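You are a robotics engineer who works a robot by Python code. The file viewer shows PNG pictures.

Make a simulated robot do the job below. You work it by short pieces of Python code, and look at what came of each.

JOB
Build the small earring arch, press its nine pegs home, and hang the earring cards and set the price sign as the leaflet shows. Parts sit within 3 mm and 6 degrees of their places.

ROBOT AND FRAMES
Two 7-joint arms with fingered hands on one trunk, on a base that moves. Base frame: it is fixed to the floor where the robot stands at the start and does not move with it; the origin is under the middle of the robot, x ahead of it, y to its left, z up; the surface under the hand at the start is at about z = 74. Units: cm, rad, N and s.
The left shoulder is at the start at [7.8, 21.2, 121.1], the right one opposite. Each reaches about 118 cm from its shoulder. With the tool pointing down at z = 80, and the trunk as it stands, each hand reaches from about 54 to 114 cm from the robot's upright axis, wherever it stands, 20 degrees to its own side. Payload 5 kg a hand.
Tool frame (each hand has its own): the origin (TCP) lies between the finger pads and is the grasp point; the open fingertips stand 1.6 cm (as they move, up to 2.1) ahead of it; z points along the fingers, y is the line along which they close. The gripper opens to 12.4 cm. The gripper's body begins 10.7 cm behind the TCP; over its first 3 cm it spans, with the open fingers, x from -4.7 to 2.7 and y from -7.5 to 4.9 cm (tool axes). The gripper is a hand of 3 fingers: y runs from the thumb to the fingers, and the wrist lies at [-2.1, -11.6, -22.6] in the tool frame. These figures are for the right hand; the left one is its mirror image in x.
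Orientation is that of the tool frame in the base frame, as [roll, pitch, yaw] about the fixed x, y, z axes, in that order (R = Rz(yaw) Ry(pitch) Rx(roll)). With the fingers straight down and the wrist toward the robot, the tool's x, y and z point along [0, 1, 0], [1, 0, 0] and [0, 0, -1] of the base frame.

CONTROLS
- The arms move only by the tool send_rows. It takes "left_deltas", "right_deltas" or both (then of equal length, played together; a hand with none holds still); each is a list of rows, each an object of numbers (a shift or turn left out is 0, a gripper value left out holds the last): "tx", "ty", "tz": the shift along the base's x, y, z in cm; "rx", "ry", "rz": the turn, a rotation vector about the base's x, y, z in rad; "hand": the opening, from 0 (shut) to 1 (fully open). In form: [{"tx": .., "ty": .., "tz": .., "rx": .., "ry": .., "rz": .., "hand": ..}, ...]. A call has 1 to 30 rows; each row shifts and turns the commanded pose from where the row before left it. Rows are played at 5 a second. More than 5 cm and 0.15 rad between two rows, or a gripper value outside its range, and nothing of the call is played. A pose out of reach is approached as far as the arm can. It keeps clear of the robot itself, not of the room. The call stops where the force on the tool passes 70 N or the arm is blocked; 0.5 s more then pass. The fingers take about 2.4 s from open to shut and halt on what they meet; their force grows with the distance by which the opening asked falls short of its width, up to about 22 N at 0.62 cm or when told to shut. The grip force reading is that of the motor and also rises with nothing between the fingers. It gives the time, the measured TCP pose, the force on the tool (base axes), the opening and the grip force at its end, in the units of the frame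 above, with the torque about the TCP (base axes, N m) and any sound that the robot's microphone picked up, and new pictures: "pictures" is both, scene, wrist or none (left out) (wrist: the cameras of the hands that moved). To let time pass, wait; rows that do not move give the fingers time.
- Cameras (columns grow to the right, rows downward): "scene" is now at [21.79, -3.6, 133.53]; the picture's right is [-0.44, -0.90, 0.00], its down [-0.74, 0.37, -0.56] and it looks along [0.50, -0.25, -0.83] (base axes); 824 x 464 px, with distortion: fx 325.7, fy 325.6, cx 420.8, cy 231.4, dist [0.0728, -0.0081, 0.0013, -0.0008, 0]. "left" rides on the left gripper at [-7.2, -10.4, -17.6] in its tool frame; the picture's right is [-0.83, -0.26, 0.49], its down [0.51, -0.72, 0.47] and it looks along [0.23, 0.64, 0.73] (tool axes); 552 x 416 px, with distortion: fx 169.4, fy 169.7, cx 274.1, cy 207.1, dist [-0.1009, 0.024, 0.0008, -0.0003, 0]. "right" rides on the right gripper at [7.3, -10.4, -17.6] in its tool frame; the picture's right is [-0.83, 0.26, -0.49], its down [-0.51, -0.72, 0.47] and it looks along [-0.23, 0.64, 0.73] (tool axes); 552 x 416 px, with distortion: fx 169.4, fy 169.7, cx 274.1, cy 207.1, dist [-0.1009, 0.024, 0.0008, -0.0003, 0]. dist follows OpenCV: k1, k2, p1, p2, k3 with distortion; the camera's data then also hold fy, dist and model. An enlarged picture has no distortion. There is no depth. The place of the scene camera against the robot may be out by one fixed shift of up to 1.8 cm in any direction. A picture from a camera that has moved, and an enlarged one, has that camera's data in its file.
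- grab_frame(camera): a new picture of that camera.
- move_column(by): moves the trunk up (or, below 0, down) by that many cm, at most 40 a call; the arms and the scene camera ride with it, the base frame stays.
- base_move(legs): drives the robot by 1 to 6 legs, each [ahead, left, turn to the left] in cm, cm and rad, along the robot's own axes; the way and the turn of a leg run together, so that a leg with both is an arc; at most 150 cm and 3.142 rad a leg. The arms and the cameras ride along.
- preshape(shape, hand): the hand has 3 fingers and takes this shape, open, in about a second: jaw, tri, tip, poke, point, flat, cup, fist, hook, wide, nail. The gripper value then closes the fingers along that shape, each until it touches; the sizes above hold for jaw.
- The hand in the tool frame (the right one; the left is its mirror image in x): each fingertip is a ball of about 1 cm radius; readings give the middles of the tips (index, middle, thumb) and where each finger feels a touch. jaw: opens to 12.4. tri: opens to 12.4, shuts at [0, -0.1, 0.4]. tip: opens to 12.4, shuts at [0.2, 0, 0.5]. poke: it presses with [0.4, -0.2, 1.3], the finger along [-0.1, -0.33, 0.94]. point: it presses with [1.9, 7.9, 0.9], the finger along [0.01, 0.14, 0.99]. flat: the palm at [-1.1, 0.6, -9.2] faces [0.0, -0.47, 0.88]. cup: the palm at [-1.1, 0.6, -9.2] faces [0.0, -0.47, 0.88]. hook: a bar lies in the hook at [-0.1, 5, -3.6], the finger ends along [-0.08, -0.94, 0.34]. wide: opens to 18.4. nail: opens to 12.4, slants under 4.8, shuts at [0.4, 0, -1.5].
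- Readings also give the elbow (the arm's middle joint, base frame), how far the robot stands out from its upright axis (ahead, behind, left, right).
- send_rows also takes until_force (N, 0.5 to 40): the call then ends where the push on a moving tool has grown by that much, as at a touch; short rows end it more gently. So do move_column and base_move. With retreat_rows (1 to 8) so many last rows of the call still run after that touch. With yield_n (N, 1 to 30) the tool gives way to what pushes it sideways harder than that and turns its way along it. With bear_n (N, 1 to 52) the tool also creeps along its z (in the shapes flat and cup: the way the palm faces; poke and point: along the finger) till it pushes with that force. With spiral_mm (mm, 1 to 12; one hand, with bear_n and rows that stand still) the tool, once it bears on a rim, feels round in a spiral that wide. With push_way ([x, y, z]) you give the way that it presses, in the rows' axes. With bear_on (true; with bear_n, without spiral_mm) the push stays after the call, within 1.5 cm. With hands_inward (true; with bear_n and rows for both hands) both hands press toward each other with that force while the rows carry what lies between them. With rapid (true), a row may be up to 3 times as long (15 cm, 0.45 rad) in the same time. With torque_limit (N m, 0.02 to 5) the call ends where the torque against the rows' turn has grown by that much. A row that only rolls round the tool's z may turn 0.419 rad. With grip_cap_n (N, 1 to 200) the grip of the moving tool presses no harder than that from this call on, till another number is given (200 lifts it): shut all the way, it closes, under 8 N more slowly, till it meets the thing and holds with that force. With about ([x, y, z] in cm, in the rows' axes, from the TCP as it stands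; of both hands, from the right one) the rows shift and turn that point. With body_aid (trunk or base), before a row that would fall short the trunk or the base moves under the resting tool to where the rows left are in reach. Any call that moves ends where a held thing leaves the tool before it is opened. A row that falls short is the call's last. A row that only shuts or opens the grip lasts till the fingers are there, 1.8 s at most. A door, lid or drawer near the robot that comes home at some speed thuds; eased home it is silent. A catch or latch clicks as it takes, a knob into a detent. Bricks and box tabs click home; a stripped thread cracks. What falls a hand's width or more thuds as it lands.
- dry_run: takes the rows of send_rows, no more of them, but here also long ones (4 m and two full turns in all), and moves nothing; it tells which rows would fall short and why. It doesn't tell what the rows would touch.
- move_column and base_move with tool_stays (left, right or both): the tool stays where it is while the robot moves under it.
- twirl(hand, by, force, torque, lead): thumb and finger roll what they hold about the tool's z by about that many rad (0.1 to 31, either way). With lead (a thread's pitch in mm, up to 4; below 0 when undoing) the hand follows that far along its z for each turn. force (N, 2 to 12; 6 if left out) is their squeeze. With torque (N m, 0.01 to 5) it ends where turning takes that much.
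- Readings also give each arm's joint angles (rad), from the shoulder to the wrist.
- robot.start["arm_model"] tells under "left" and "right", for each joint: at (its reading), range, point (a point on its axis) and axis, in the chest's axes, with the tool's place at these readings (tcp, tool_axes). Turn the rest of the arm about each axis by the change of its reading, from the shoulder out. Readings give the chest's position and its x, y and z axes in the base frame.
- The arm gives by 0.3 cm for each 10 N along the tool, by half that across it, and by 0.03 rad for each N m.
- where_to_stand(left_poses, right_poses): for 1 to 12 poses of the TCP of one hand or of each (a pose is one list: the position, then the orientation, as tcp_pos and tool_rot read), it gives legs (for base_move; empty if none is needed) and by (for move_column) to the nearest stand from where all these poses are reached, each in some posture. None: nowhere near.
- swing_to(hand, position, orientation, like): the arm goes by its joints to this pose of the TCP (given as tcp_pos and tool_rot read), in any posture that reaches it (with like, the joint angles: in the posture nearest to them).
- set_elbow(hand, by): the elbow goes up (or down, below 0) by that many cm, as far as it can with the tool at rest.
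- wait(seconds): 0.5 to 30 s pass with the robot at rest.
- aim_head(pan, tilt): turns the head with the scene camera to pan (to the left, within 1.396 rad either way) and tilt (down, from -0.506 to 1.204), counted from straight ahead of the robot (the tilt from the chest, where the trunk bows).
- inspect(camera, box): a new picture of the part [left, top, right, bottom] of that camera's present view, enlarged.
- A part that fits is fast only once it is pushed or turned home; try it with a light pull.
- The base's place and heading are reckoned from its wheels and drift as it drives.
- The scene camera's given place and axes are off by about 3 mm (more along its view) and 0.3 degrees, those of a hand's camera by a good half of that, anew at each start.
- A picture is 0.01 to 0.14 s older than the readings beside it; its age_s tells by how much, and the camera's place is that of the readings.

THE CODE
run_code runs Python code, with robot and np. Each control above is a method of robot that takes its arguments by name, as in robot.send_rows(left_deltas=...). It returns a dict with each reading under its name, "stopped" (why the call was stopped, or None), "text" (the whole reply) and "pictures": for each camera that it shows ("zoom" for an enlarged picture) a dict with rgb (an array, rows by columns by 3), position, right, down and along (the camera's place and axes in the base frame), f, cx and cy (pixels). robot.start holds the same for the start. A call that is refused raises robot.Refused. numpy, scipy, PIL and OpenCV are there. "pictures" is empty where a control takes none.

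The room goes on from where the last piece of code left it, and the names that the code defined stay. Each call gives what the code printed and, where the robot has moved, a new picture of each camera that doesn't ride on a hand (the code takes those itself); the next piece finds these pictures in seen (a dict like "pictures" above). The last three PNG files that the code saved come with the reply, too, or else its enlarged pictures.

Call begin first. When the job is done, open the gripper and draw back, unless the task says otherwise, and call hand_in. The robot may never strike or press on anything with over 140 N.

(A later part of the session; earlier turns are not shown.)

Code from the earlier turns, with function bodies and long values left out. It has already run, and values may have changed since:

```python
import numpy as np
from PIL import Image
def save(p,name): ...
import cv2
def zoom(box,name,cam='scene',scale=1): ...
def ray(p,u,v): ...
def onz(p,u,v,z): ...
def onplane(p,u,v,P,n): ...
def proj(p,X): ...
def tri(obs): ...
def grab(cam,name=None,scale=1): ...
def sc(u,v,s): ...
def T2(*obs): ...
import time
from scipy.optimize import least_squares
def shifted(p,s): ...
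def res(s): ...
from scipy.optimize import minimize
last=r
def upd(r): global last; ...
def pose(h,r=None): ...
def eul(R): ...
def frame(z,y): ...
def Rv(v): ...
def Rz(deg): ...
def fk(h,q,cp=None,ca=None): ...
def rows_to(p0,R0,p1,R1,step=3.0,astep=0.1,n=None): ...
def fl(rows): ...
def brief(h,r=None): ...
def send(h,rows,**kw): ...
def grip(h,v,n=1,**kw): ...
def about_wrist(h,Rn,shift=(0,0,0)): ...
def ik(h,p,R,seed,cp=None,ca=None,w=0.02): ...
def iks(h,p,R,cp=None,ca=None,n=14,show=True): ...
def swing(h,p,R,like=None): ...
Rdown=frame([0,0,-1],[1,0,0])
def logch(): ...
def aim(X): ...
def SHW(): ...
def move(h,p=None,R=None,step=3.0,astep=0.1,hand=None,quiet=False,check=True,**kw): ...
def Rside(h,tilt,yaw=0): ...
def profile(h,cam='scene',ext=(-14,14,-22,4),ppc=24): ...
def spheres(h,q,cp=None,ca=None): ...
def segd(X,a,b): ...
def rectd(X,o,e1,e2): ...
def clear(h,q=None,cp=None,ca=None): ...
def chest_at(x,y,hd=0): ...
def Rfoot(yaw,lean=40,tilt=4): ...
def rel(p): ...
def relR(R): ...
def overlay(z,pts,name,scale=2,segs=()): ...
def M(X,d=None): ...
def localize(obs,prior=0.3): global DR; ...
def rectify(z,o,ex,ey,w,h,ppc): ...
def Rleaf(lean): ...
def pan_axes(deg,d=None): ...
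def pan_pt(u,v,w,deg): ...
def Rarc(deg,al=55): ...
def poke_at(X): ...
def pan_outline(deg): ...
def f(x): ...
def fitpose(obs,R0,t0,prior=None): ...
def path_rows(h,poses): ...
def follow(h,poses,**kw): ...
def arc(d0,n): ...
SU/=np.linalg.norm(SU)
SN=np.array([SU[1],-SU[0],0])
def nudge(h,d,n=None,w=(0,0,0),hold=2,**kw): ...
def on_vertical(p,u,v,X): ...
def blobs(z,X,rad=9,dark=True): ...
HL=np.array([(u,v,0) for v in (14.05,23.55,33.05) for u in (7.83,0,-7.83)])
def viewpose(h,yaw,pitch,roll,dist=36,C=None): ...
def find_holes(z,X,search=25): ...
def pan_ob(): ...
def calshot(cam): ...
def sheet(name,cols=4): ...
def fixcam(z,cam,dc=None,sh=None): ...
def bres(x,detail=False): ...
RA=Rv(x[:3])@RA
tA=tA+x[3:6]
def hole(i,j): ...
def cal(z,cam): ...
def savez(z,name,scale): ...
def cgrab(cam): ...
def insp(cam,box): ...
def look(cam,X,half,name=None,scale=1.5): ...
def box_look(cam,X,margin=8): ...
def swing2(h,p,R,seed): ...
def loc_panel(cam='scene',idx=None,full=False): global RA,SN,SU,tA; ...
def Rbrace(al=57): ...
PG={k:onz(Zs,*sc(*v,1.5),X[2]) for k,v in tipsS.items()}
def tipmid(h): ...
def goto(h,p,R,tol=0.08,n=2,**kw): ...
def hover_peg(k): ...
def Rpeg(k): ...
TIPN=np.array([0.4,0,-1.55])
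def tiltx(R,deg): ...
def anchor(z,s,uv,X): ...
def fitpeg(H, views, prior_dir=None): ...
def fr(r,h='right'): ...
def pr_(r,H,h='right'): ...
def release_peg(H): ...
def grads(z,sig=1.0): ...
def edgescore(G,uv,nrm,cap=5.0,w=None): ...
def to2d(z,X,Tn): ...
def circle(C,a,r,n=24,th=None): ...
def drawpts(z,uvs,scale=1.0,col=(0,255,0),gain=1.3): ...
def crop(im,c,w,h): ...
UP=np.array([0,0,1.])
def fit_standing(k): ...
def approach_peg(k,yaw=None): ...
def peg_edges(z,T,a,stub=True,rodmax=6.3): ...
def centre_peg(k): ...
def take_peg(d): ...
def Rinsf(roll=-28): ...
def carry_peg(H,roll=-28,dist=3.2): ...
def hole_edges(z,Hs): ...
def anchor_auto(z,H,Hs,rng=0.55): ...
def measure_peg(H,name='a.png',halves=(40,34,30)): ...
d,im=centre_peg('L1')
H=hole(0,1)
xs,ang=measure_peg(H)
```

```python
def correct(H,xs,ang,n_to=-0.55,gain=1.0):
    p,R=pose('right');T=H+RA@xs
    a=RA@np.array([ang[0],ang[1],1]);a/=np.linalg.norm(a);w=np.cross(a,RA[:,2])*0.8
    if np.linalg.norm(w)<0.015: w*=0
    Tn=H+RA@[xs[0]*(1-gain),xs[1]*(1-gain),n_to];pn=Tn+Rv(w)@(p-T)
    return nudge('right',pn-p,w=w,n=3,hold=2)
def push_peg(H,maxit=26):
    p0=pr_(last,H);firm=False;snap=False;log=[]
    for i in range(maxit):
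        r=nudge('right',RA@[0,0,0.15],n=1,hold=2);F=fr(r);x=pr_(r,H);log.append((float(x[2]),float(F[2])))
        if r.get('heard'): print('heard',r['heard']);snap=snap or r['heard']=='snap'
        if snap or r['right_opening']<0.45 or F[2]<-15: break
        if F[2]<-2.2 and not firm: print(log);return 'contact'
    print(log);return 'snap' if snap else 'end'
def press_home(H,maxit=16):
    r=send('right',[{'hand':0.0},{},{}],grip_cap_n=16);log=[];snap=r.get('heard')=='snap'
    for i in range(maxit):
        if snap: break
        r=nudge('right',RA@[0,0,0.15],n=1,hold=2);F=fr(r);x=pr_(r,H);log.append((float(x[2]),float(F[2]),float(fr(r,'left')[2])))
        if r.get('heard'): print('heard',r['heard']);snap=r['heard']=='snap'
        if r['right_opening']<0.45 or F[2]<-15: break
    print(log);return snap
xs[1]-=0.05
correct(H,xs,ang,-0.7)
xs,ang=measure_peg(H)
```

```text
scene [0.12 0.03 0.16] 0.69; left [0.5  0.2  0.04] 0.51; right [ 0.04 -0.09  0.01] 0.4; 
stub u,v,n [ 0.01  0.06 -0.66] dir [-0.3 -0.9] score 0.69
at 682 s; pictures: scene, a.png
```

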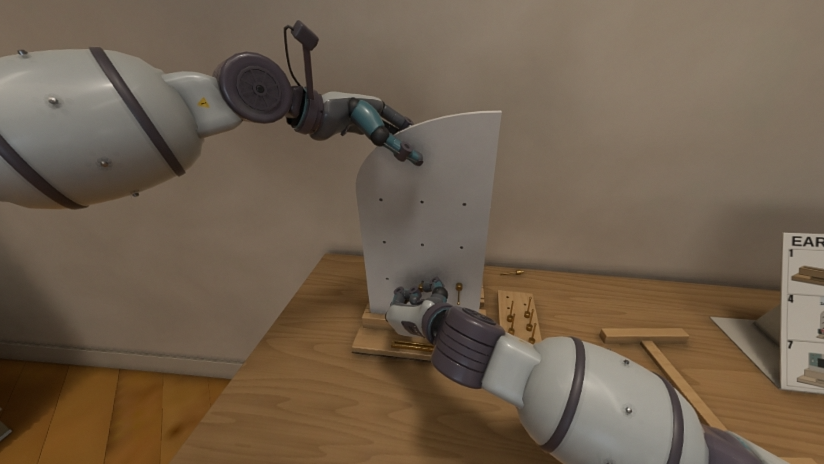

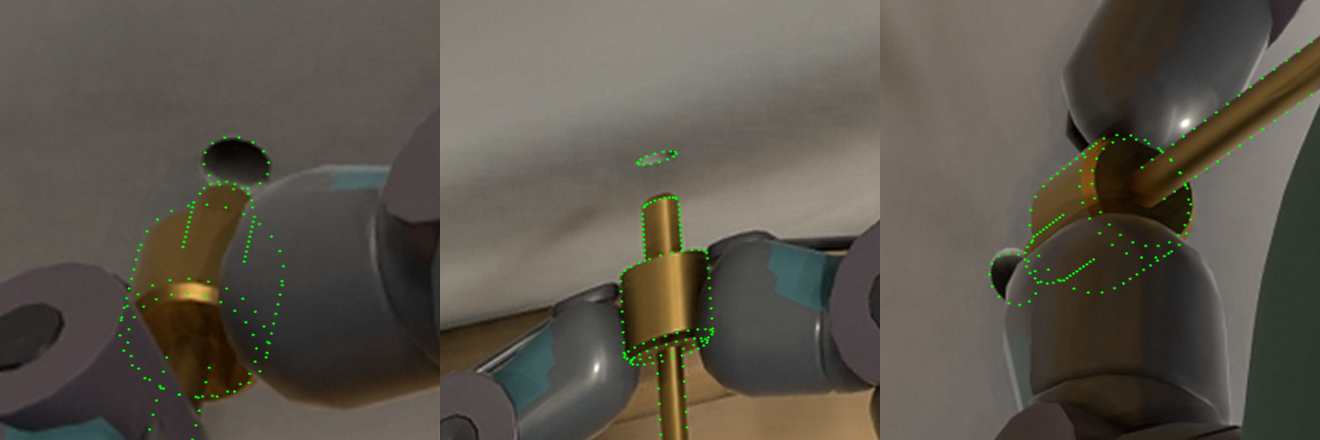

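```python
def peek(H,name='c.png'):
    ims=[]
    for cam,hf,s_ in (('scene',40,2.0),('left',34,1.7),('right',30,1.1)):
        z=look(cam,H-SN*1.0,hf);ims.append(crop(drawpts(z,[],s_),proj(z,[H-SN*0.8])[0]*s_,400,400))
    Image.fromarray(np.hstack(ims)).save(name)
nudge('right',RA@[-0.01,-0.05,0.3],n=1,hold=1)
print(push_peg(H));peek(H)
```

```text
[(-2.55, -0.2), (-2.25, -0.4), (-2.28, 0.3), (-1.99, -0.2), (-1.93, -0.3), (-1.76, -1.2), (-1.7, -1.0), (-1.65, -2.2), (-1.48, -2.9)]
contact
at 689 s; pictures: scene, c.png
```

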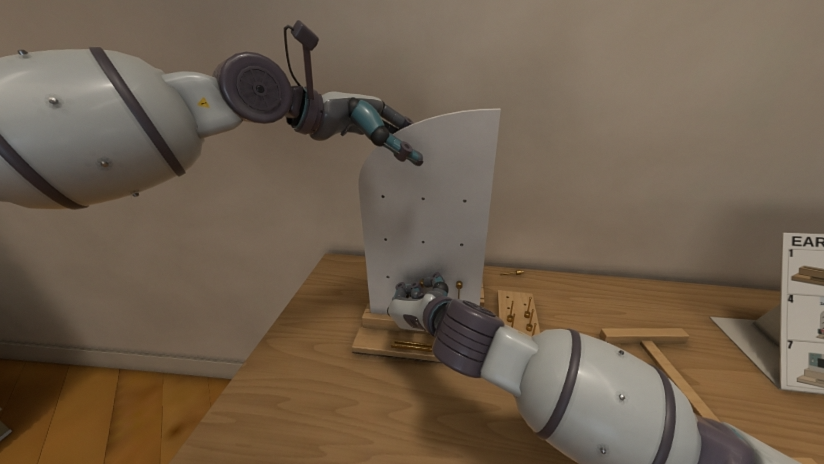

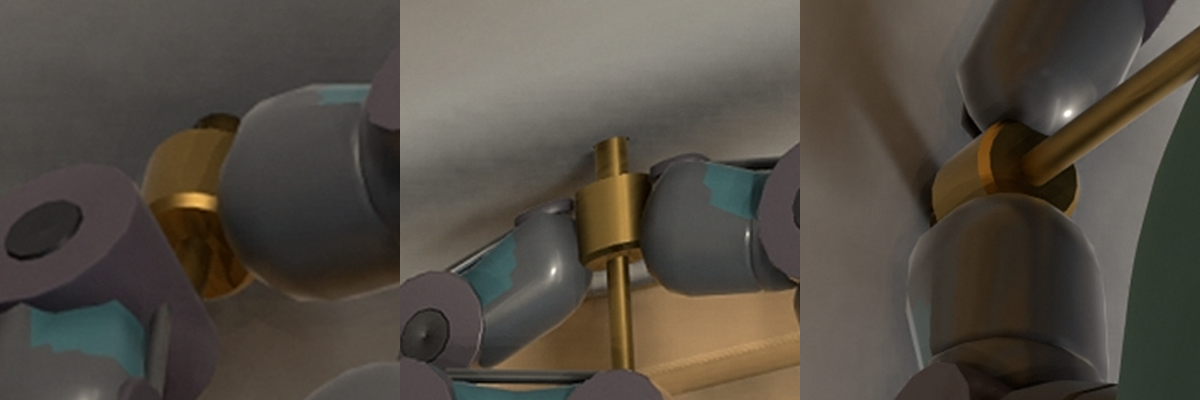

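```python
def finish(H):
    ok=press_home(H)
    if not ok: peek(H);raise RuntimeError('no snap')
    nudge('right',RA@[0,0,0.08],n=1,hold=2)
    release_peg(H)
def fetch(k,H,yaw=None,roll=-28):
    d,im=approach_peg(k,yaw);assert np.linalg.norm(d)<0.3
    Image.fromarray(im).save('b.png')
    take_peg(d);carry_peg(H,roll)
    xs,ang=measure_peg(H);correct(H,xs,ang,-0.7);return measure_peg(H)
finish(H)
H=hole(0,0);xs,ang=fetch('R1',H)
```

```text
heard snap
[(-1.35, -3.9, 1.1), (-1.32, -4.4, 1.6), (-1.18, -6.6, 1.7), (-1.13, -8.2, 2.2), (-1.03, -10.4, 2.6), (-0.81, -8.3, 2.6)]
unloaded [ 0.13 -0.19 -1.03] [ 0.2 -0.7 -0.3]
back [ 0.17 -0.12 -8.41] [ 0.1 -0.2 -0.1] None
(9.4, 'pip')
R p[ 68.8  -20.37  86.49] rot[3.067 0.001 2.541] F[0.0, -0.4, 0.4] M[0.0, 0.01, 0.01] op2.61 gf0.2 q[ 1.67  0.79 -1.06  1.33  1.63 -1.06 -0.63]
fit R1 [-0.05  0.02] score 0.39
offset in tool [-0.06  0.06  0.  ]
touch z 75.79 op 0.82 5.0 [[0.49, 0.45, -1.49], None, [0.44, -0.94, -1.55]]
R p[56.23 14.24 90.62] rot[-1.66   1.086 -1.725] F[0.1, -0.3, -0.7] M[-0.01, -0.07, 0.03] op0.78 gf5.0 q[ 1.45  0.5  -1.31  2.06 -0.04 -1.01 -0.82] right_touch:[[0.45, 0.57, -1.48], None, [0.38, -0.9, -1.59]]
scene [0.11 0.02 0.15] 0.62; left [0.5  0.23 0.08] 0.48; right [ 0.1  -0.19  0.08] 0.65; 
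stub u,v,n [ 0.03  0.06 -0.83] dir [ 0.1 -0.1] score 0.65
scene [0.11 0.02 0.14] 0.58; left [0.52 0.27 0.08] 0.48; right [-0.    0.   -0.04] 0.5; 
stub u,v,n [ 0.02  0.06 -0.8 ] dir [2.7 0. ] score 0.56
at 733 s; pictures: scene, b.png, a.png
```

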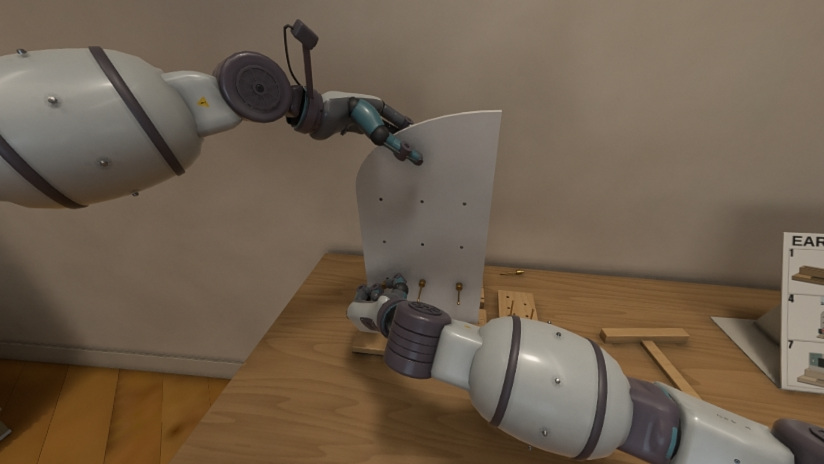

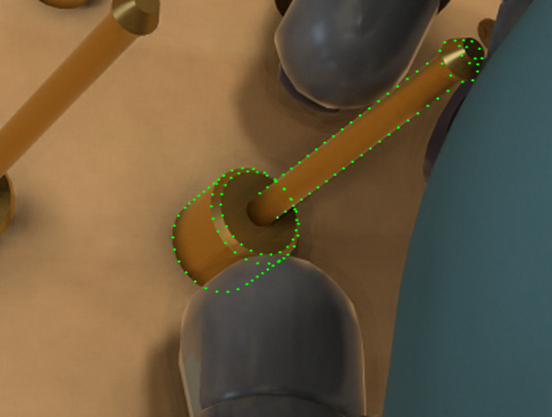

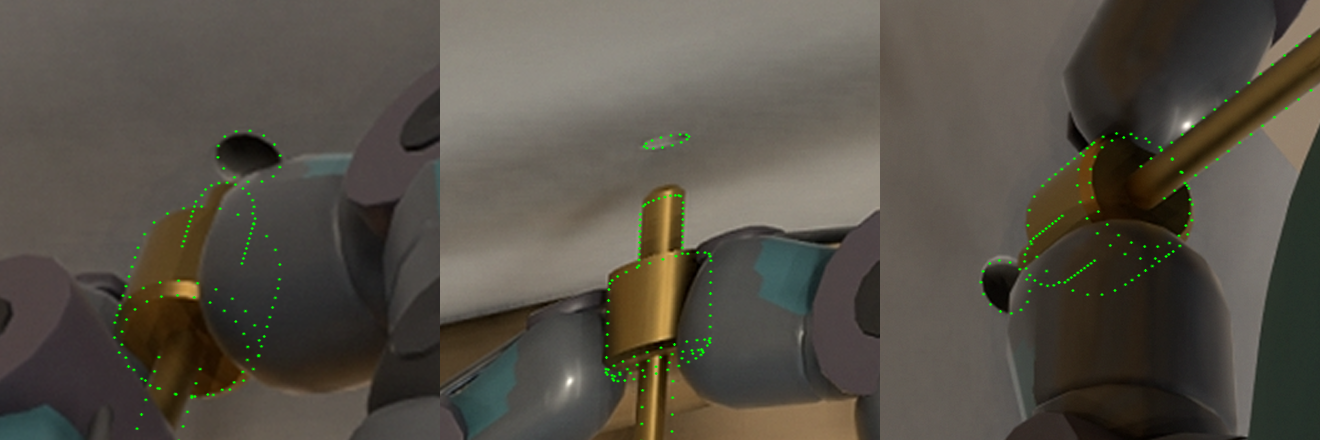

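```python
nudge('right',RA@[0,0,0.3],n=1,hold=1)
print(push_peg(H));peek(H)
```

```text
[(-2.6, -0.2), (-2.59, -0.2), (-2.36, -0.4), (-2.14, 0.0), (-1.99, -0.2), (-1.91, -0.3), (-1.81, -0.9), (-1.61, -1.0), (-1.58, -2.2), (-1.45, -4.1)]
contact
at 741 s; pictures: scene, c.png
```

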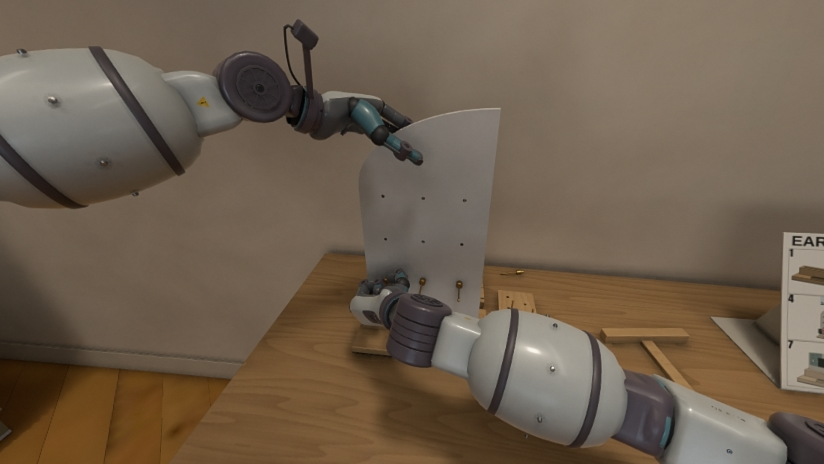

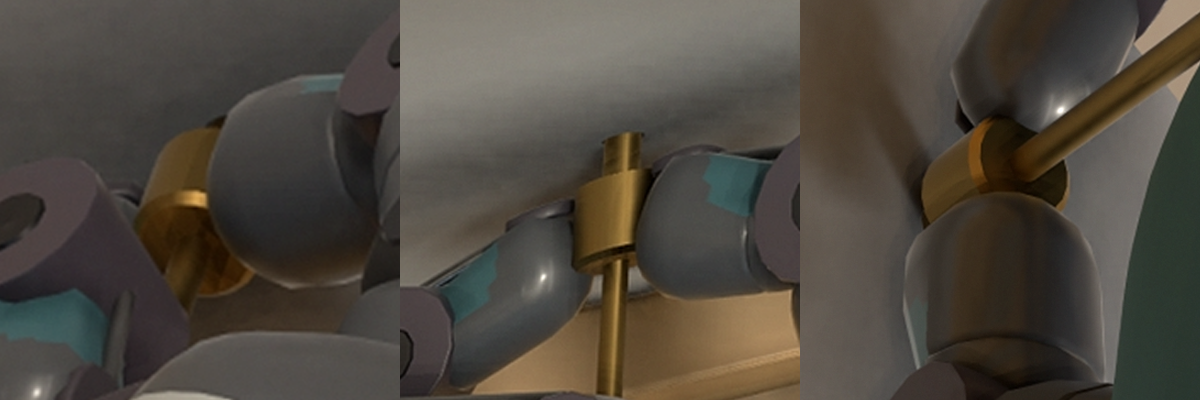

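```python
def loc_lean(idx):
    global RA,tA
    X=HL[idx]@RA.T+tA;z=box_look('scene',np.vstack([X,X+8*SU,X-8*SU]),15);uv=find_holes(z,X,25)
    ob=[(a,b) for a,b in zip(HL[idx],uv) if np.isfinite(b[0])]
    def f(x):
        R=Rv(SU*x[0])@RA;out=[]
        for a,b in ob:
            o,d=ray(z,*b);v=R@a+tA+x[1]*SU-o;out+=list(v-d*(v@d))
        return np.array(out+[0.01*x[0],0.1*x[1]])
    s=least_squares(f,[0,0]);RA=Rv(SU*s.x[0])@RA;tA=tA+s.x[1]*SU;pan_ob();print(len(ob),'holes; lean',np.degrees(np.arcsin(-RA[2,2])).round(2),'du',s.x[1].round(2),'res',np.abs(s.fun).max().round(3))
DONE=[0,1,2]
def fetch(k,ij,yaw=None,roll=-28):
    d,im=approach_peg(k,yaw);assert np.linalg.norm(d)<0.3
    Image.fromarray(im).save('b.png')
    loc_lean([i for i in range(9) if i not in DONE]);H=hole(*ij)
    take_peg(d);carry_peg(H,roll)
    xs,ang=measure_peg(H);correct(H,xs,ang,-0.7);return (H,)+measure_peg(H)
finish(H)
H,xs,ang=fetch('L2',(1,0))
```

```text
heard snap
[(-1.35, -4.4, 0.9), (-1.22, -5.7, 1.3), (-1.04, -7.2, 2.0), (-1.13, -9.0, 2.4), (-0.88, -8.2, 2.1), (-0.75, -8.1, 2.2)]
unloaded [ 0.23 -0.16 -0.91] [ 0.   1.8 -0.1]
back [-0.02 -0.21 -8.44] [-0.   0.7  0.1] None
(9.6, 'pip')
R p[ 67.12 -15.53  86.62] rot[ 3.057 -0.006 -3.131] F[-0.5, -0.3, -0.1] M[-0.03, -0.02, 0.01] op2.7 gf0.1 q[ 1.85  0.65 -1.3   1.08  2.03 -1.32 -1.28]
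fit L2 [0.   0.17] score 0.36
offset in tool [-0.18  0.19  0.01]
6 holes; lean -0.36 du -0.08 res 0.016
touch z 75.65 op 0.74 5.3 [[0.54, 0.45, -1.5], None, [0.37, -0.89, -1.57]]
R p[ 56.17  14.24 100.03] rot[-1.648  1.08  -1.709] F[-0.3, 0.1, 0.2] M[-0.02, 0.0, -0.01] op0.72 gf5.0 q[ 1.74  0.53 -1.41  2.13  0.14 -1.11 -0.71] right_touch:[[0.48, 0.35, -1.54], None, [0.33, -0.96, -1.63]]
scene [-0. -0. -0.] 0.58; left [0.15 0.17 0.02] 0.6; right [-0.01  0.02 -0.03] 0.51; 
stub u,v,n [-0.38  0.26 -1.17] dir [-0.5  2.3] score 0.59
scene [ 0.04 -0.35 -0.02] 0.29; left [0.12 0.19 0.01] 0.47; right [-0.05  0.1   0.1 ] 0.45; 
stub u,v,n [ 0.18  0.08 -0.63] dir [1.2 1.4] score 0.52
at 786 s; pictures: scene, b.png, a.png
```

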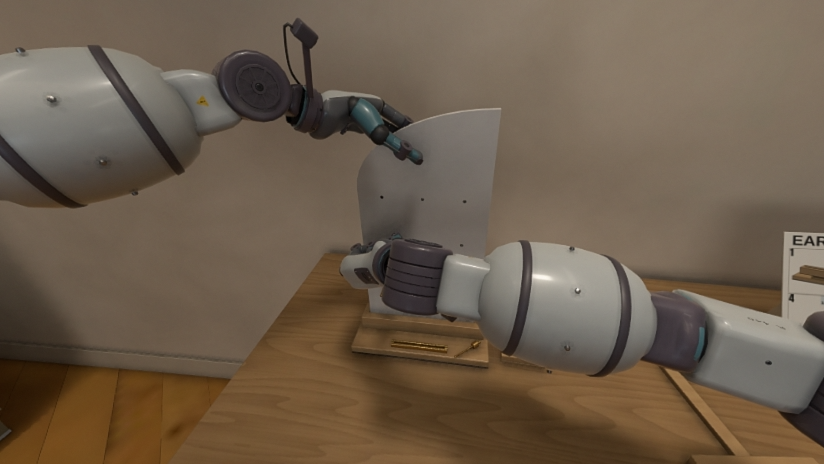

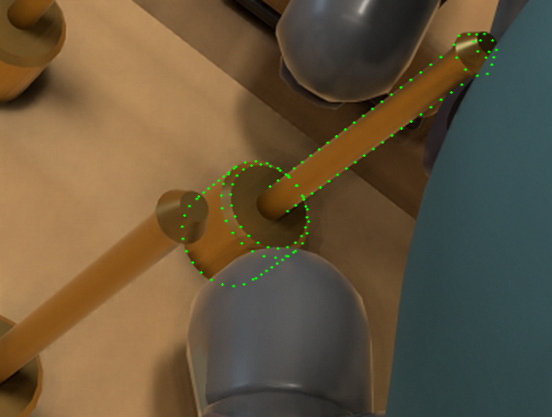

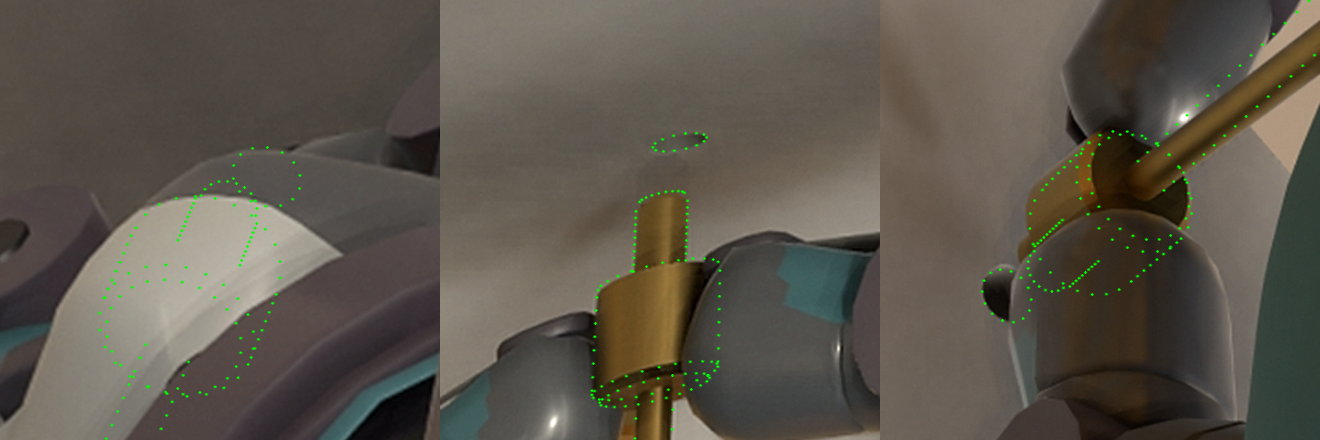

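```python
def measure_peg(H,name='a.png',cams=('left','right')):
    p,R=pose('right');a0=RA[:,2];T0=p+R@TIPN+a0*2.0;V=[];HF={'scene':40,'left':34,'right':30}
    for cam in cams:
        z=look(cam,T0-a0*1.5,HF[cam]);z,e,s_=anchor_auto(z,H,[H],0.5 if cam=='left' else 0.25);print(cam,e.round(2),round(s_,2),end='; ');V.append((z,grads(z,1.1),grads(z,3.0)))
    def geo(x):
        a=RA@np.array([x[3],x[4],1]);a/=np.linalg.norm(a);return T0+RA@x[:3]-2*a0+2*a,a
    def f(x,k=1):
        T,a=geo(x);return -sum(edgescore(v[k],*peg_edges(v[0],T,a),cap=5.0 if k==1 else 3.0) for v in V)+0.03*(x[:3]**2).sum()
    rng=np.random.default_rng(1);c=[rng.normal(0,1,5)*[.17,.17,.17,.035,.035] for i in range(1500)];c.sort(key=lambda x:f(x,2)+f(x,1));res=[]
    for x0 in c[:16]:
        for k,st in ((2,1.0),(1,0.6)):
            s=minimize(f,x0,args=(k,),method='Nelder-Mead',options=dict(initial_simplex=np.vstack([x0,x0+st*np.diag([.07,.07,.07,.02,.02])]),xatol=0.003,fatol=1e-4,maxfev=300));x0=s.x
        res.append(s)
    for x0 in c[:8]:
        res.append(minimize(f,x0,method='Nelder-Mead',options=dict(initial_simplex=np.vstack([x0,x0+np.diag([.06,.06,.06,.015,.015])]),xatol=0.003,fatol=1e-4,maxfev=400)))
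    best=min(res,key=lambda s:s.fun)
    T,a=geo(best.x);x=RA.T@(T-H);print('\nstub u,v,n',x.round(2),'dir',np.degrees(best.x[3:]).round(1),'score',round(-best.fun,2))
    SS={'scene':2.2,'left':1.7,'right':1.25}
    ims=[crop(drawpts(v[0],[peg_edges(v[0],T,a)[0],hole_edges(v[0],[H])[0][::2]],SS[cam]),proj(v[0],[T-a*1.2])[0]*SS[cam],500,500) for v,cam in zip(V,cams)]
    Image.fromarray(np.hstack(ims)).save(name);return x,best.x[3:]
t0=time.time();xs,ang=measure_peg(H);print(time.time()-t0,last['right_opening'])
```

```text
left [0.12 0.18 0.01] 0.45; right [-0.05  0.09  0.11] 0.45; 
stub u,v,n [ 0.14 -0.06 -0.66] dir [ 0.3 -2.1] score 0.57
58.64081048965454 0.65
at 786 s; pictures: a.png
```

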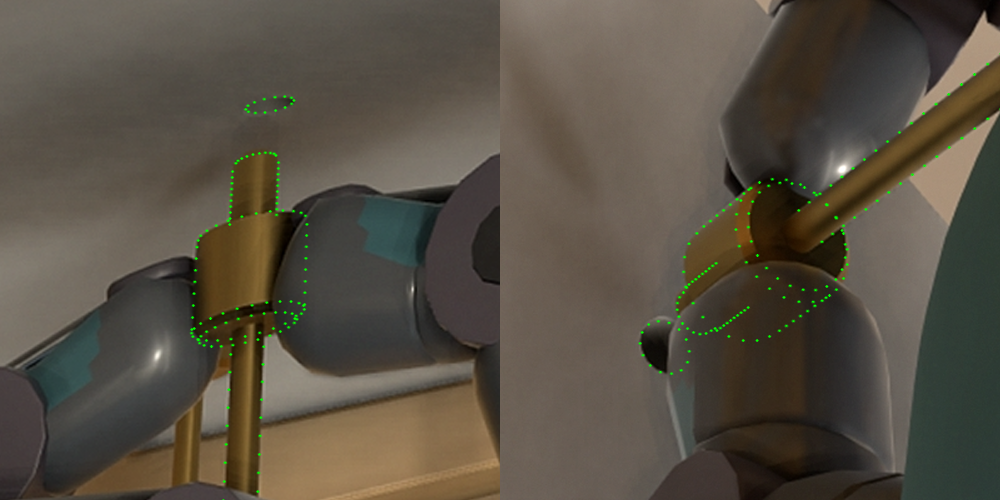

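```python
correct(H,xs,ang,-0.35)
print(push_peg(H));peek(H);print(last['right_opening'])
```

```text
[(-2.31, -0.4), (-1.96, 0.4), (-1.96, 0.2), (-1.73, -0.0), (-1.62, 0.4), (-1.54, -0.5), (-1.37, -1.4), (-1.18, -3.1)]
contact
0.7
at 793 s; pictures: scene, c.png
```

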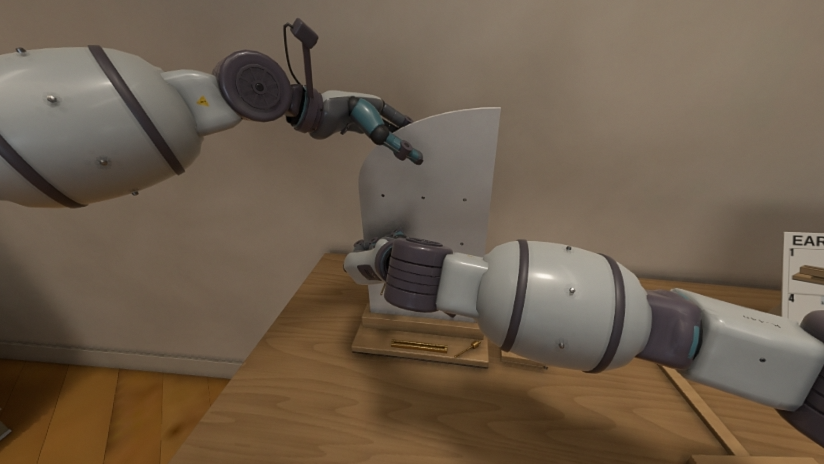

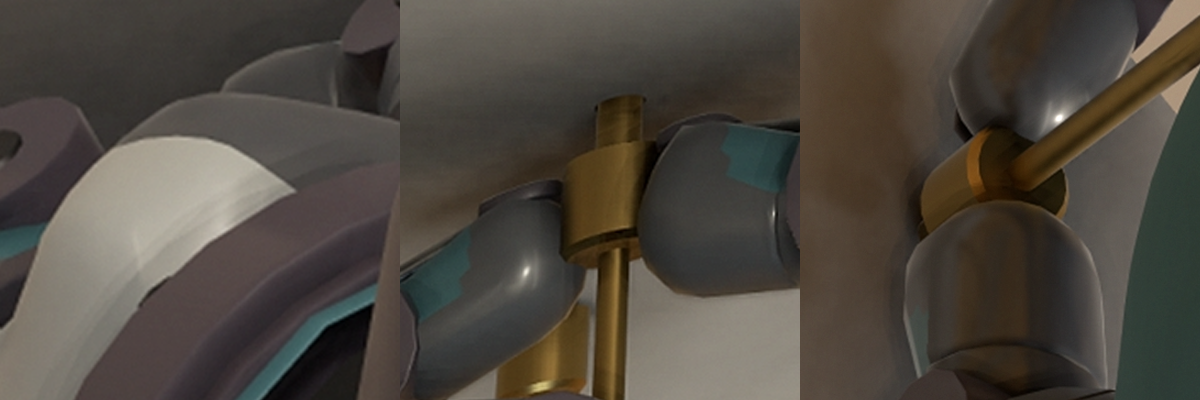

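```python
finish(H);DONE.append(3)
H,xs,ang=fetch('R2',(1,1));print(last['right_opening'])
```

```text
heard snap
[(-1.2, -3.6, 2.1), (-0.98, -4.6, 2.3), (-0.96, -5.7, 3.0), (-0.75, -7.4, 3.7), (-0.68, -9.0, 4.2), (-0.74, -10.3, 5.1), (-0.39, -8.3, 4.3)]
unloaded [ 0.12 -0.17 -0.64] [ 0.7  2.5 -0.5]
back [ 0.14 -0.19 -8.11] [-0.1  0.1 -0.2] None
(9.2, 'pip')
R p[ 64.42 -19.79  86.55] rot[3.068 0.    2.539] F[0.6, 0.3, -1.2] M[0.01, 0.01, -0.03] op2.76 gf0.0 q[ 1.91  0.92 -1.47  1.49  1.81 -0.86 -0.56]
fit R2 [0.01 0.12] score 0.4
offset in tool [-0.04  0.14  0.01]
5 holes; lean -0.55 du 0.01 res 0.014
touch z 75.84 op 0.69 4.9 [[0.62, 0.43, -1.44], None, [0.5, -0.86, -1.61]]
Traceback (most recent call last):
  File "code109", line 3, in <module>
    H,xs,ang=fetch('R2',(1,1));print(last['right_opening'])
             ~~~~~^^^^^^^^^^^^
  File "code106", line 17, in fetch
    take_peg(d);carry_peg(H,roll)
    ~~~~~~~~^^^
  File "code101", line 24, in take_peg
    t=r.get('right_touch');assert r['right_opening']>0.7 and t and t[0] and t[2]
                                  ^^^^^^^^^^^^^^^^^^^^^^^^^^^^^^^^^^^^^^^^^^^^^^
AssertionError
at 829 s; pictures: scene, b.png
```

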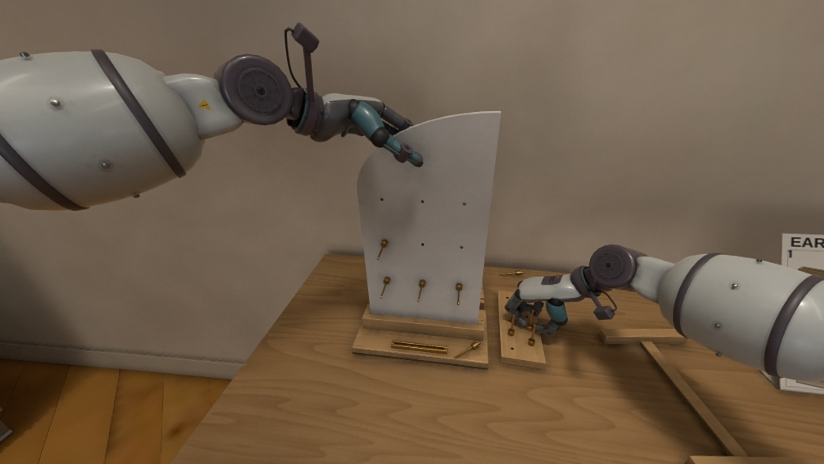

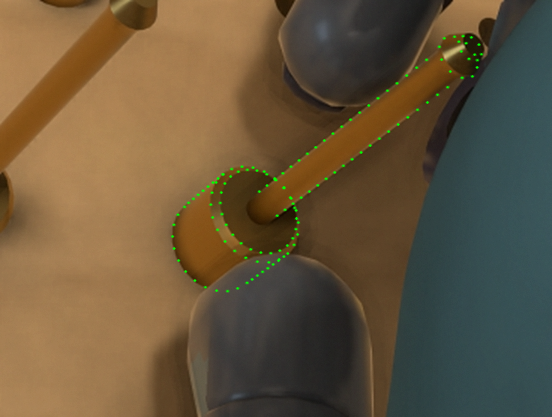

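```python
nudge('right',[0,0,-0.55],n=3)
r=send('right',[{'hand':0.17},{},{}],grip_cap_n=5);print(r['right_opening'],r['right_fingertips'])
nudge('right',[0,0,1.3],n=2)
d,im=centre_peg('R2');Image.fromarray(im).save('b.png')
def grip_peg(d,bear=5):
    nudge('right',d,n=1,hold=1)
    r=send('right',[{'tz':-0.25}]*10,until_force=2.5);z0=r['right_tcp_pos'][2]
    r=send('right',[{}]*4,bear_n=bear);z1=r['right_tcp_pos'][2]
    r=send('right',[{'hand':0.0},{},{},{},{}],bear_n=bear,grip_cap_n=5);z2=r['right_tcp_pos'][2]
    r=nudge('right',[0,0,0.65],n=3);r=upd(robot.wait(seconds=1.5))
    print('touch z',z0,z1,z2,'op',r['right_opening'],r['right_grip_force'],r.get('right_touch'),r['right_fingertips'])
    t=r.get('right_touch');return bool(r['right_opening']>0.72 and t and t[0] and t[2])
print(grip_peg(d));look('right',PG['R2']-[0,0,4],30,'a.png',1);
```

```text
2.66 [[0.52, 2.07, -1.4], [-1.23, -0.35, -5.67], [0.3, -2.51, -1.71]]
fit R2 [-0.01  0.05] score 0.38
offset in tool [ 0.05 -0.04 -0.01]
touch z 75.84 75.73 75.69 op 0.84 3.3 [[0.54, 0.46, -1.5], None, [0.43, -0.78, -1.64]] [[0.61, 1.31, -1.4], [-1.18, -0.38, -6.43], [0.33, -1.74, -1.71]]
True
at 841 s; pictures: scene, b.png, a.png
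```

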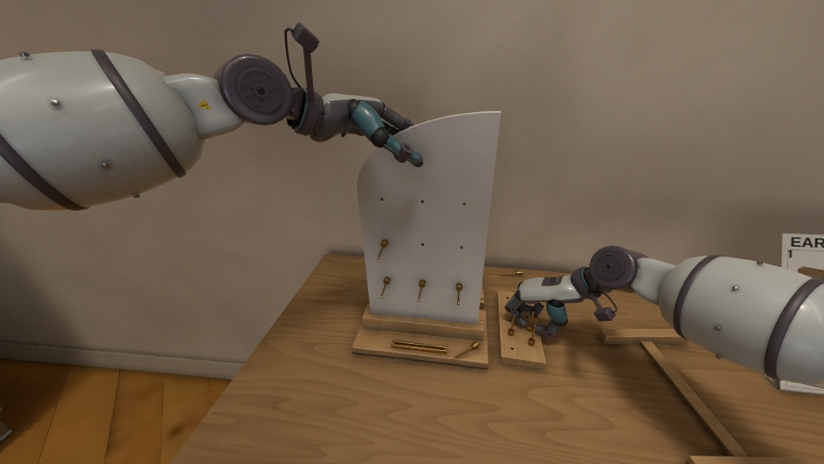

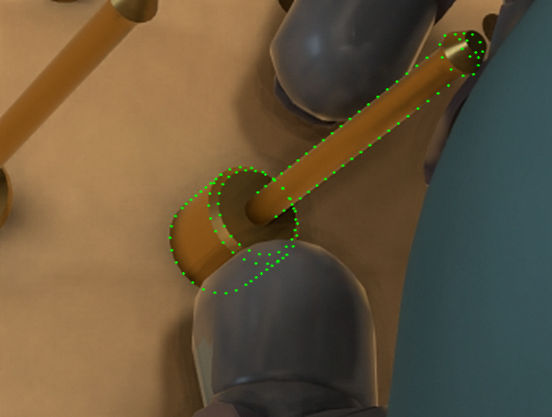

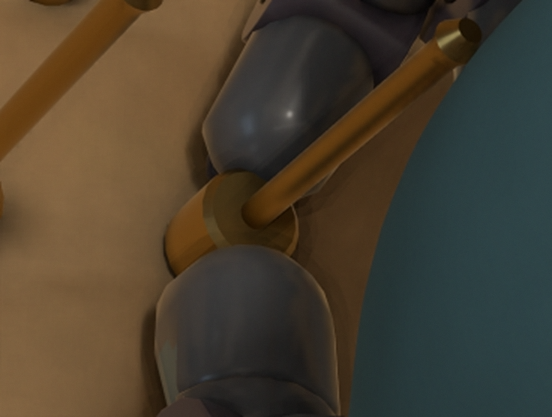

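```python
import inspect as _i
def measure_peg(H,name='a.png',cams=('left','right'),sa=0.06):
    p,R=pose('right');a0=RA[:,2];T0=p+R@TIPN+a0*2.0;V=[];HF={'scene':40,'left':34,'right':30}
    for cam in cams:
        z=look(cam,T0-a0*1.5,HF[cam]);z,e,s_=anchor_auto(z,H,[H],0.5 if cam=='left' else 0.25);print(cam,e.round(2),round(s_,2),end='; ');V.append((z,grads(z,1.1),grads(z,3.0)))
    def geo(x):
        a=RA@np.array([x[3],x[4],1]);a/=np.linalg.norm(a);return T0+RA@x[:3]-2*a0+2*a,a
    def f(x,k=1):
        T,a=geo(x);return -sum(edgescore(v[k],*peg_edges(v[0],T,a),cap=5.0 if k==1 else 3.0) for v in V)+0.03*(x[:3]**2).sum()
    rng=np.random.default_rng(1);c=[rng.normal(0,1,5)*[.16,.16,.16,sa,sa] for i in range(2500)];c.sort(key=lambda x:f(x,2)+f(x,1));res=[]
    for x0 in c[:14]:
        for k,st in ((2,1.0),(1,0.6)):
            s=minimize(f,x0,args=(k,),method='Nelder-Mead',options=dict(initial_simplex=np.vstack([x0,x0+st*np.diag([.07,.07,.07,.02,.02])]),xatol=0.003,fatol=1e-4,maxfev=250));x0=s.x
        res.append(s)
    best=min(res,key=lambda s:s.fun)
    T,a=geo(best.x);x=RA.T@(T-H);print('\nstub u,v,n',x.round(2),'dir',np.degrees(best.x[3:]).round(1),'score',round(-best.fun,2))
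    SS={'scene':2.2,'left':1.7,'right':1.25}
    ims=[crop(drawpts(v[0],[peg_edges(v[0],T,a)[0],hole_edges(v[0],[H])[0][::2]],SS[cam]),proj(v[0],[T-a*1.2])[0]*SS[cam],500,500) for v,cam in zip(V,cams)]
    Image.fromarray(np.hstack(ims)).save(name);return x,best.x[3:]
def lift_peg():
    r=nudge('right',[0,0,0.8],n=2);assert r['right_opening']>0.66
    r=nudge('right',[0,0,7.5],n=7);assert r['right_opening']>0.66
lift_peg();H=hole(1,1);carry_peg(H)
xs,ang=measure_peg(H,'b.png');correct(H,xs,ang,-0.8);xs,ang=measure_peg(H,sa=0.03);print(last['right_opening'])
```

```text
R p[54.89  6.42 99.72] rot[-1.648  1.082 -1.707] F[-0.2, 0.4, -0.5] M[-0.02, 0.02, -0.02] op0.78 gf3.2 q[ 1.78  0.72 -1.48  2.23  0.14 -1.01 -0.65] right_touch:[[0.59, 0.45, -1.5], None, [0.5, -0.95, -1.65]]
left [ 0.18  0.13 -0.  ] 0.5; right [ 0.03 -0.07  0.1 ] 0.73; 
stub u,v,n [-0.28 -0.03 -1.2 ] dir [ 0.6 -0.6] score 0.61
left [ 0.17  0.15 -0.01] 0.5; right [-0.   -0.    0.04] 0.7; 
stub u,v,n [ 0.03 -0.03 -0.8 ] dir [ 0.6 -0.4] score 0.59
0.79
at 851 s; pictures: scene, b.png, a.png
```

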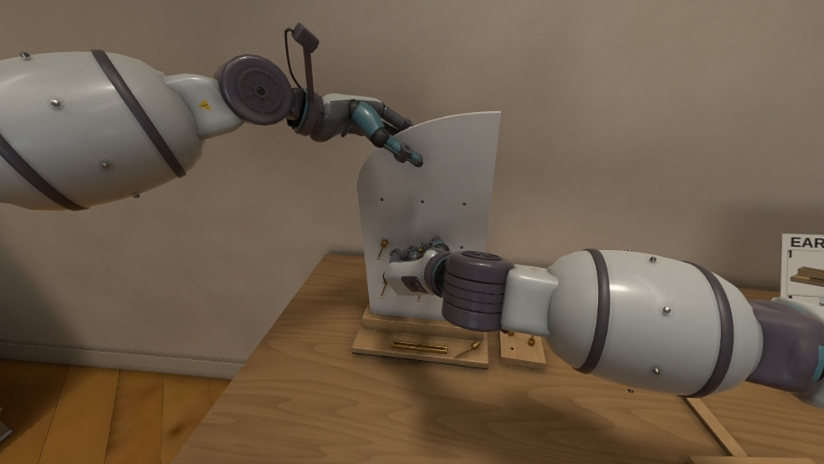

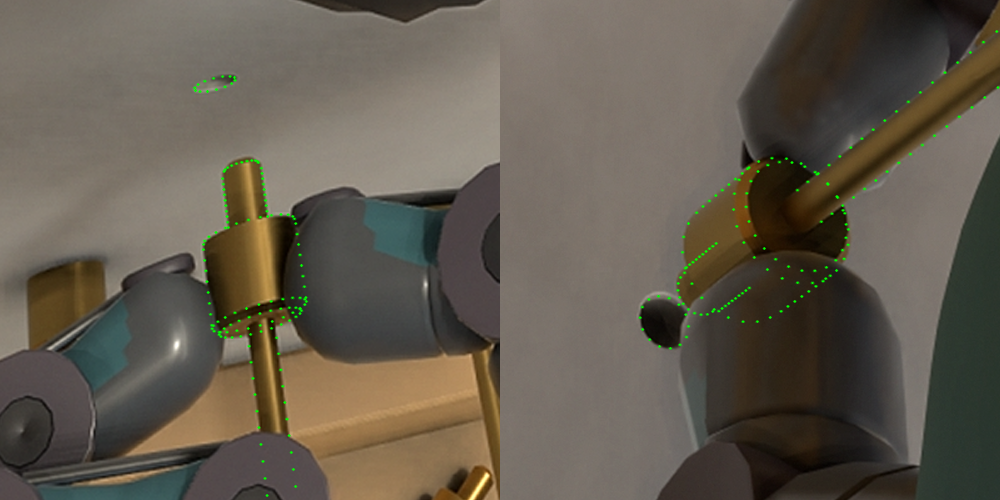

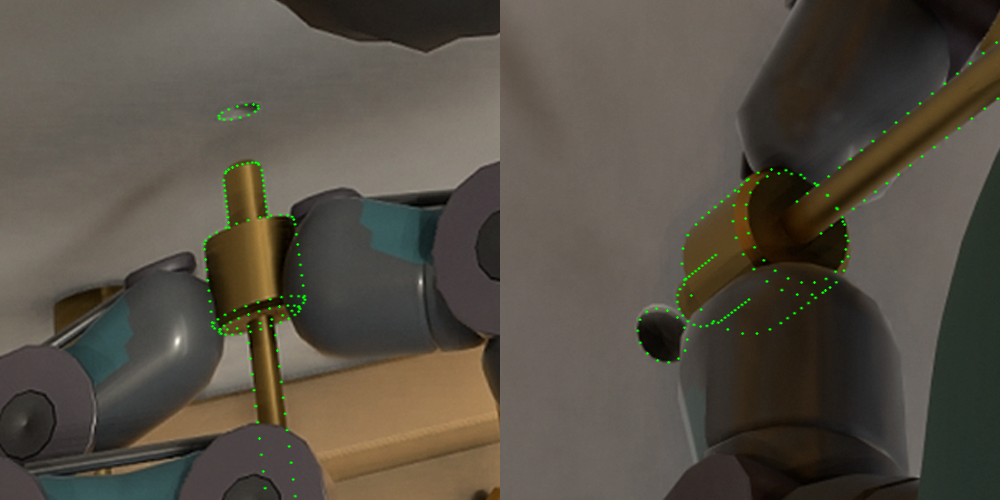

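```python
def peek(H,name='c.png',cams=('left','right')):
    ims=[]
    for cam,hf,s_ in (('scene',40,2.0),('left',34,1.5),('right',30,1.0)):
        if cam in cams: z=look(cam,H-SN*1.0,hf);ims.append(crop(drawpts(z,[],s_),proj(z,[H-SN*0.6])[0]*s_,360,300))
    Image.fromarray(np.hstack(ims)).save(name)
correct(H,xs,ang*0,-0.35)
print(push_peg(H));peek(H);print(last['right_opening'])
```

```text
[(-2.22, -0.4), (-2.01, 0.0), (-1.89, -0.2), (-1.81, -0.2), (-1.82, -0.3), (-1.57, 0.1), (-1.27, -0.9), (-1.14, -2.1), (-1.1, -2.2), (-1.03, -3.7)]
contact
0.76
at 860 s; pictures: scene, c.png
```

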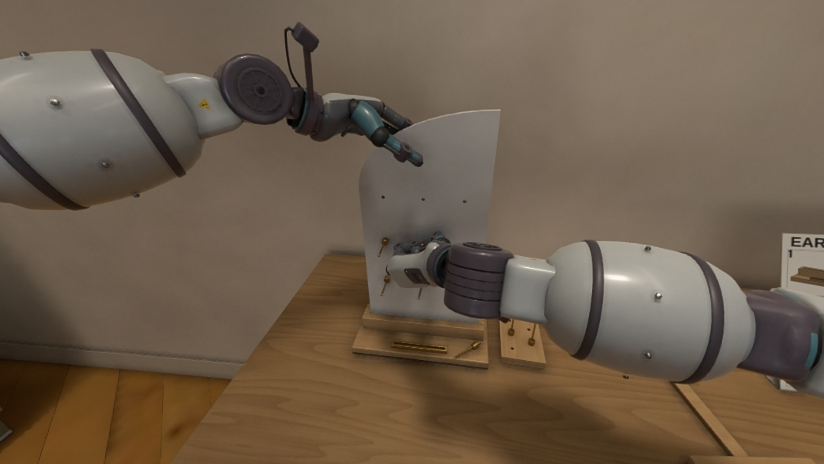

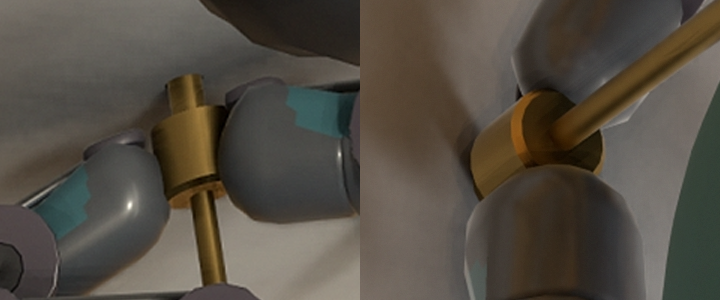

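```python
def fetch(k,ij,yaw=None,roll=-28):
    d,im=approach_peg(k,yaw);assert np.linalg.norm(d)<0.3
    Image.fromarray(im).save('b.png')
    loc_lean([i for i in range(9) if i not in DONE]);H=hole(*ij)
    assert grip_peg(d)
    lift_peg();carry_peg(H,roll)
    xs,ang=measure_peg(H);correct(H,xs,ang,-0.8);return (H,)+measure_peg(H,sa=0.03)
finish(H);DONE.append(4)
grip('right',0.18,1)
H,xs,ang=fetch('L3',(2,0),yaw=8);print(last['right_opening'])
```

```text
heard snap
[(-0.91, -4.0, 2.2), (-0.83, -5.4, 2.4), (-0.61, -7.3, 3.8), (-0.56, -8.1, 4.0), (-0.49, -10.0, 4.1), (-0.27, -8.1, 4.3), (-0.22, -10.1, 4.4)]
unloaded [ 0.25  0.15 -0.44] [ 1.7 -0.2 -0.3]
back [ 0.36  0.26 -7.85] [-0.2  0.3 -0.5] None
(8.9, 'pip')
R p[ 62.87 -15.51  86.15] rot[3.063 0.002 1.715] F[0.6, -0.1, 0.2] M[-0.01, -0.01, -0.06] op2.19 gf0.2 q[ 1.8   0.9  -1.4   1.81  0.82 -1.04  0.9 ]
fit L3 [0.11 0.04] score 0.33
offset in tool [-0.04  0.23  0.01]
4 holes; lean -0.88 du -0.0 res 0.015
touch z 75.84 75.61 75.56 op 0.76 4.9 [[0.68, 0.47, -1.49], None, [0.35, -0.89, -1.63]] [[0.56, 1.15, -1.5], [-1.29, -0.4, -6.9], [0.3, -1.84, -1.69]]
R p[ 55.65  14.28 109.14] rot[-1.655  1.079 -1.712] F[-0.8, 0.2, 0.3] M[0.02, -0.02, -0.01] op0.71 gf5.1 q[ 2.08  0.54 -1.57  2.17  0.32 -1.11 -0.54] right_touch:[[0.56, 0.5, -1.47], None, [0.33, -0.77, -1.63]]
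left [0.13 0.18 0.01] 0.64; right [ 0.    0.   -0.05] 0.77; 
stub u,v,n [-0.19  0.13 -1.32] dir [-1.3  0. ] score 0.57
left [0.12 0.19 0.01] 0.56; right [ 0.01 -0.03  0.11] 0.59; 
stub u,v,n [ 0.06  0.01 -0.74] dir [-0.7  0.1] score 0.53
0.73
at 907 s; pictures: scene, b.png, a.png
```

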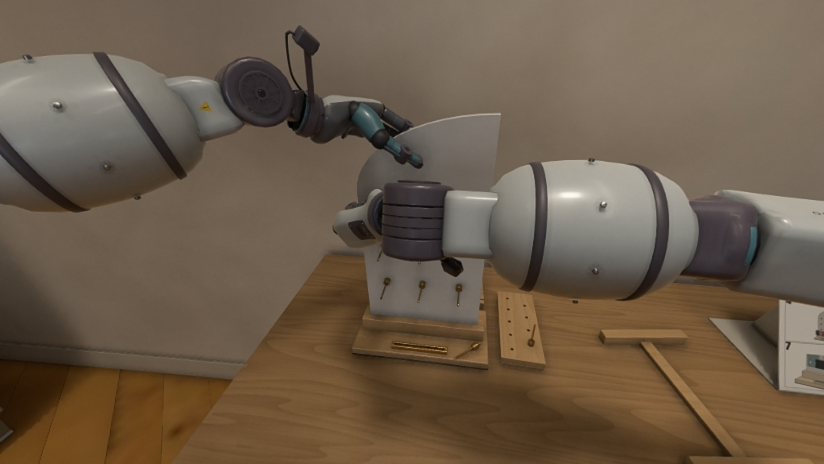

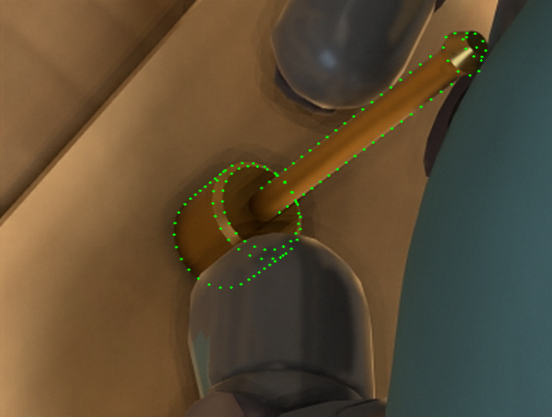

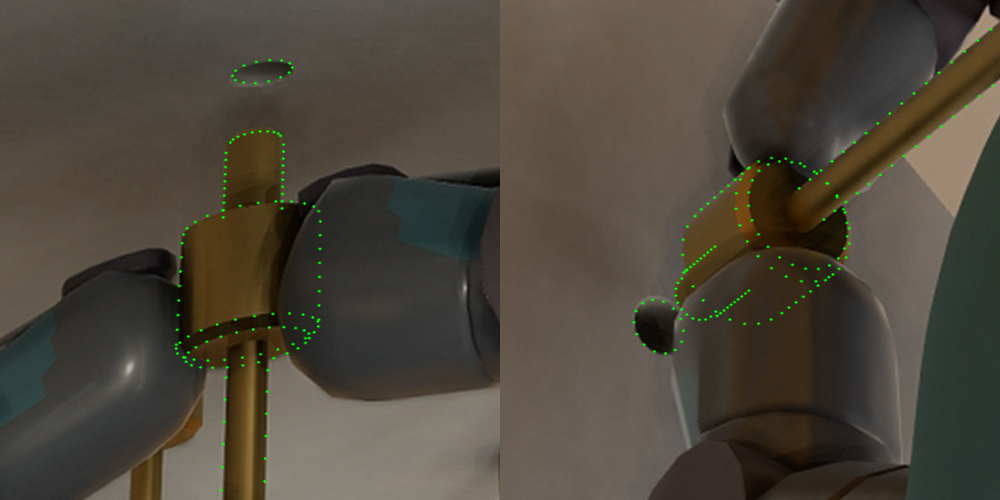

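```python
correct(H,xs,ang*0,-0.35)
print(push_peg(H));peek(H);print(last['right_opening'],fr(last,'left'))
```

```text
[(-2.05, 0.1), (-2.1, 0.3), (-1.9, 0.0), (-1.59, -0.1), (-1.55, -0.0), (-1.39, 0.0), (-1.06, -0.1), (-1.2, -0.3), (-1.0, -0.1), (-0.81, -0.6), (-0.73, -1.4), (-0.65, -3.1)]
contact
0.78 [ 0.2 -0.3  2. ]
at 917 s; pictures: scene, c.png
```

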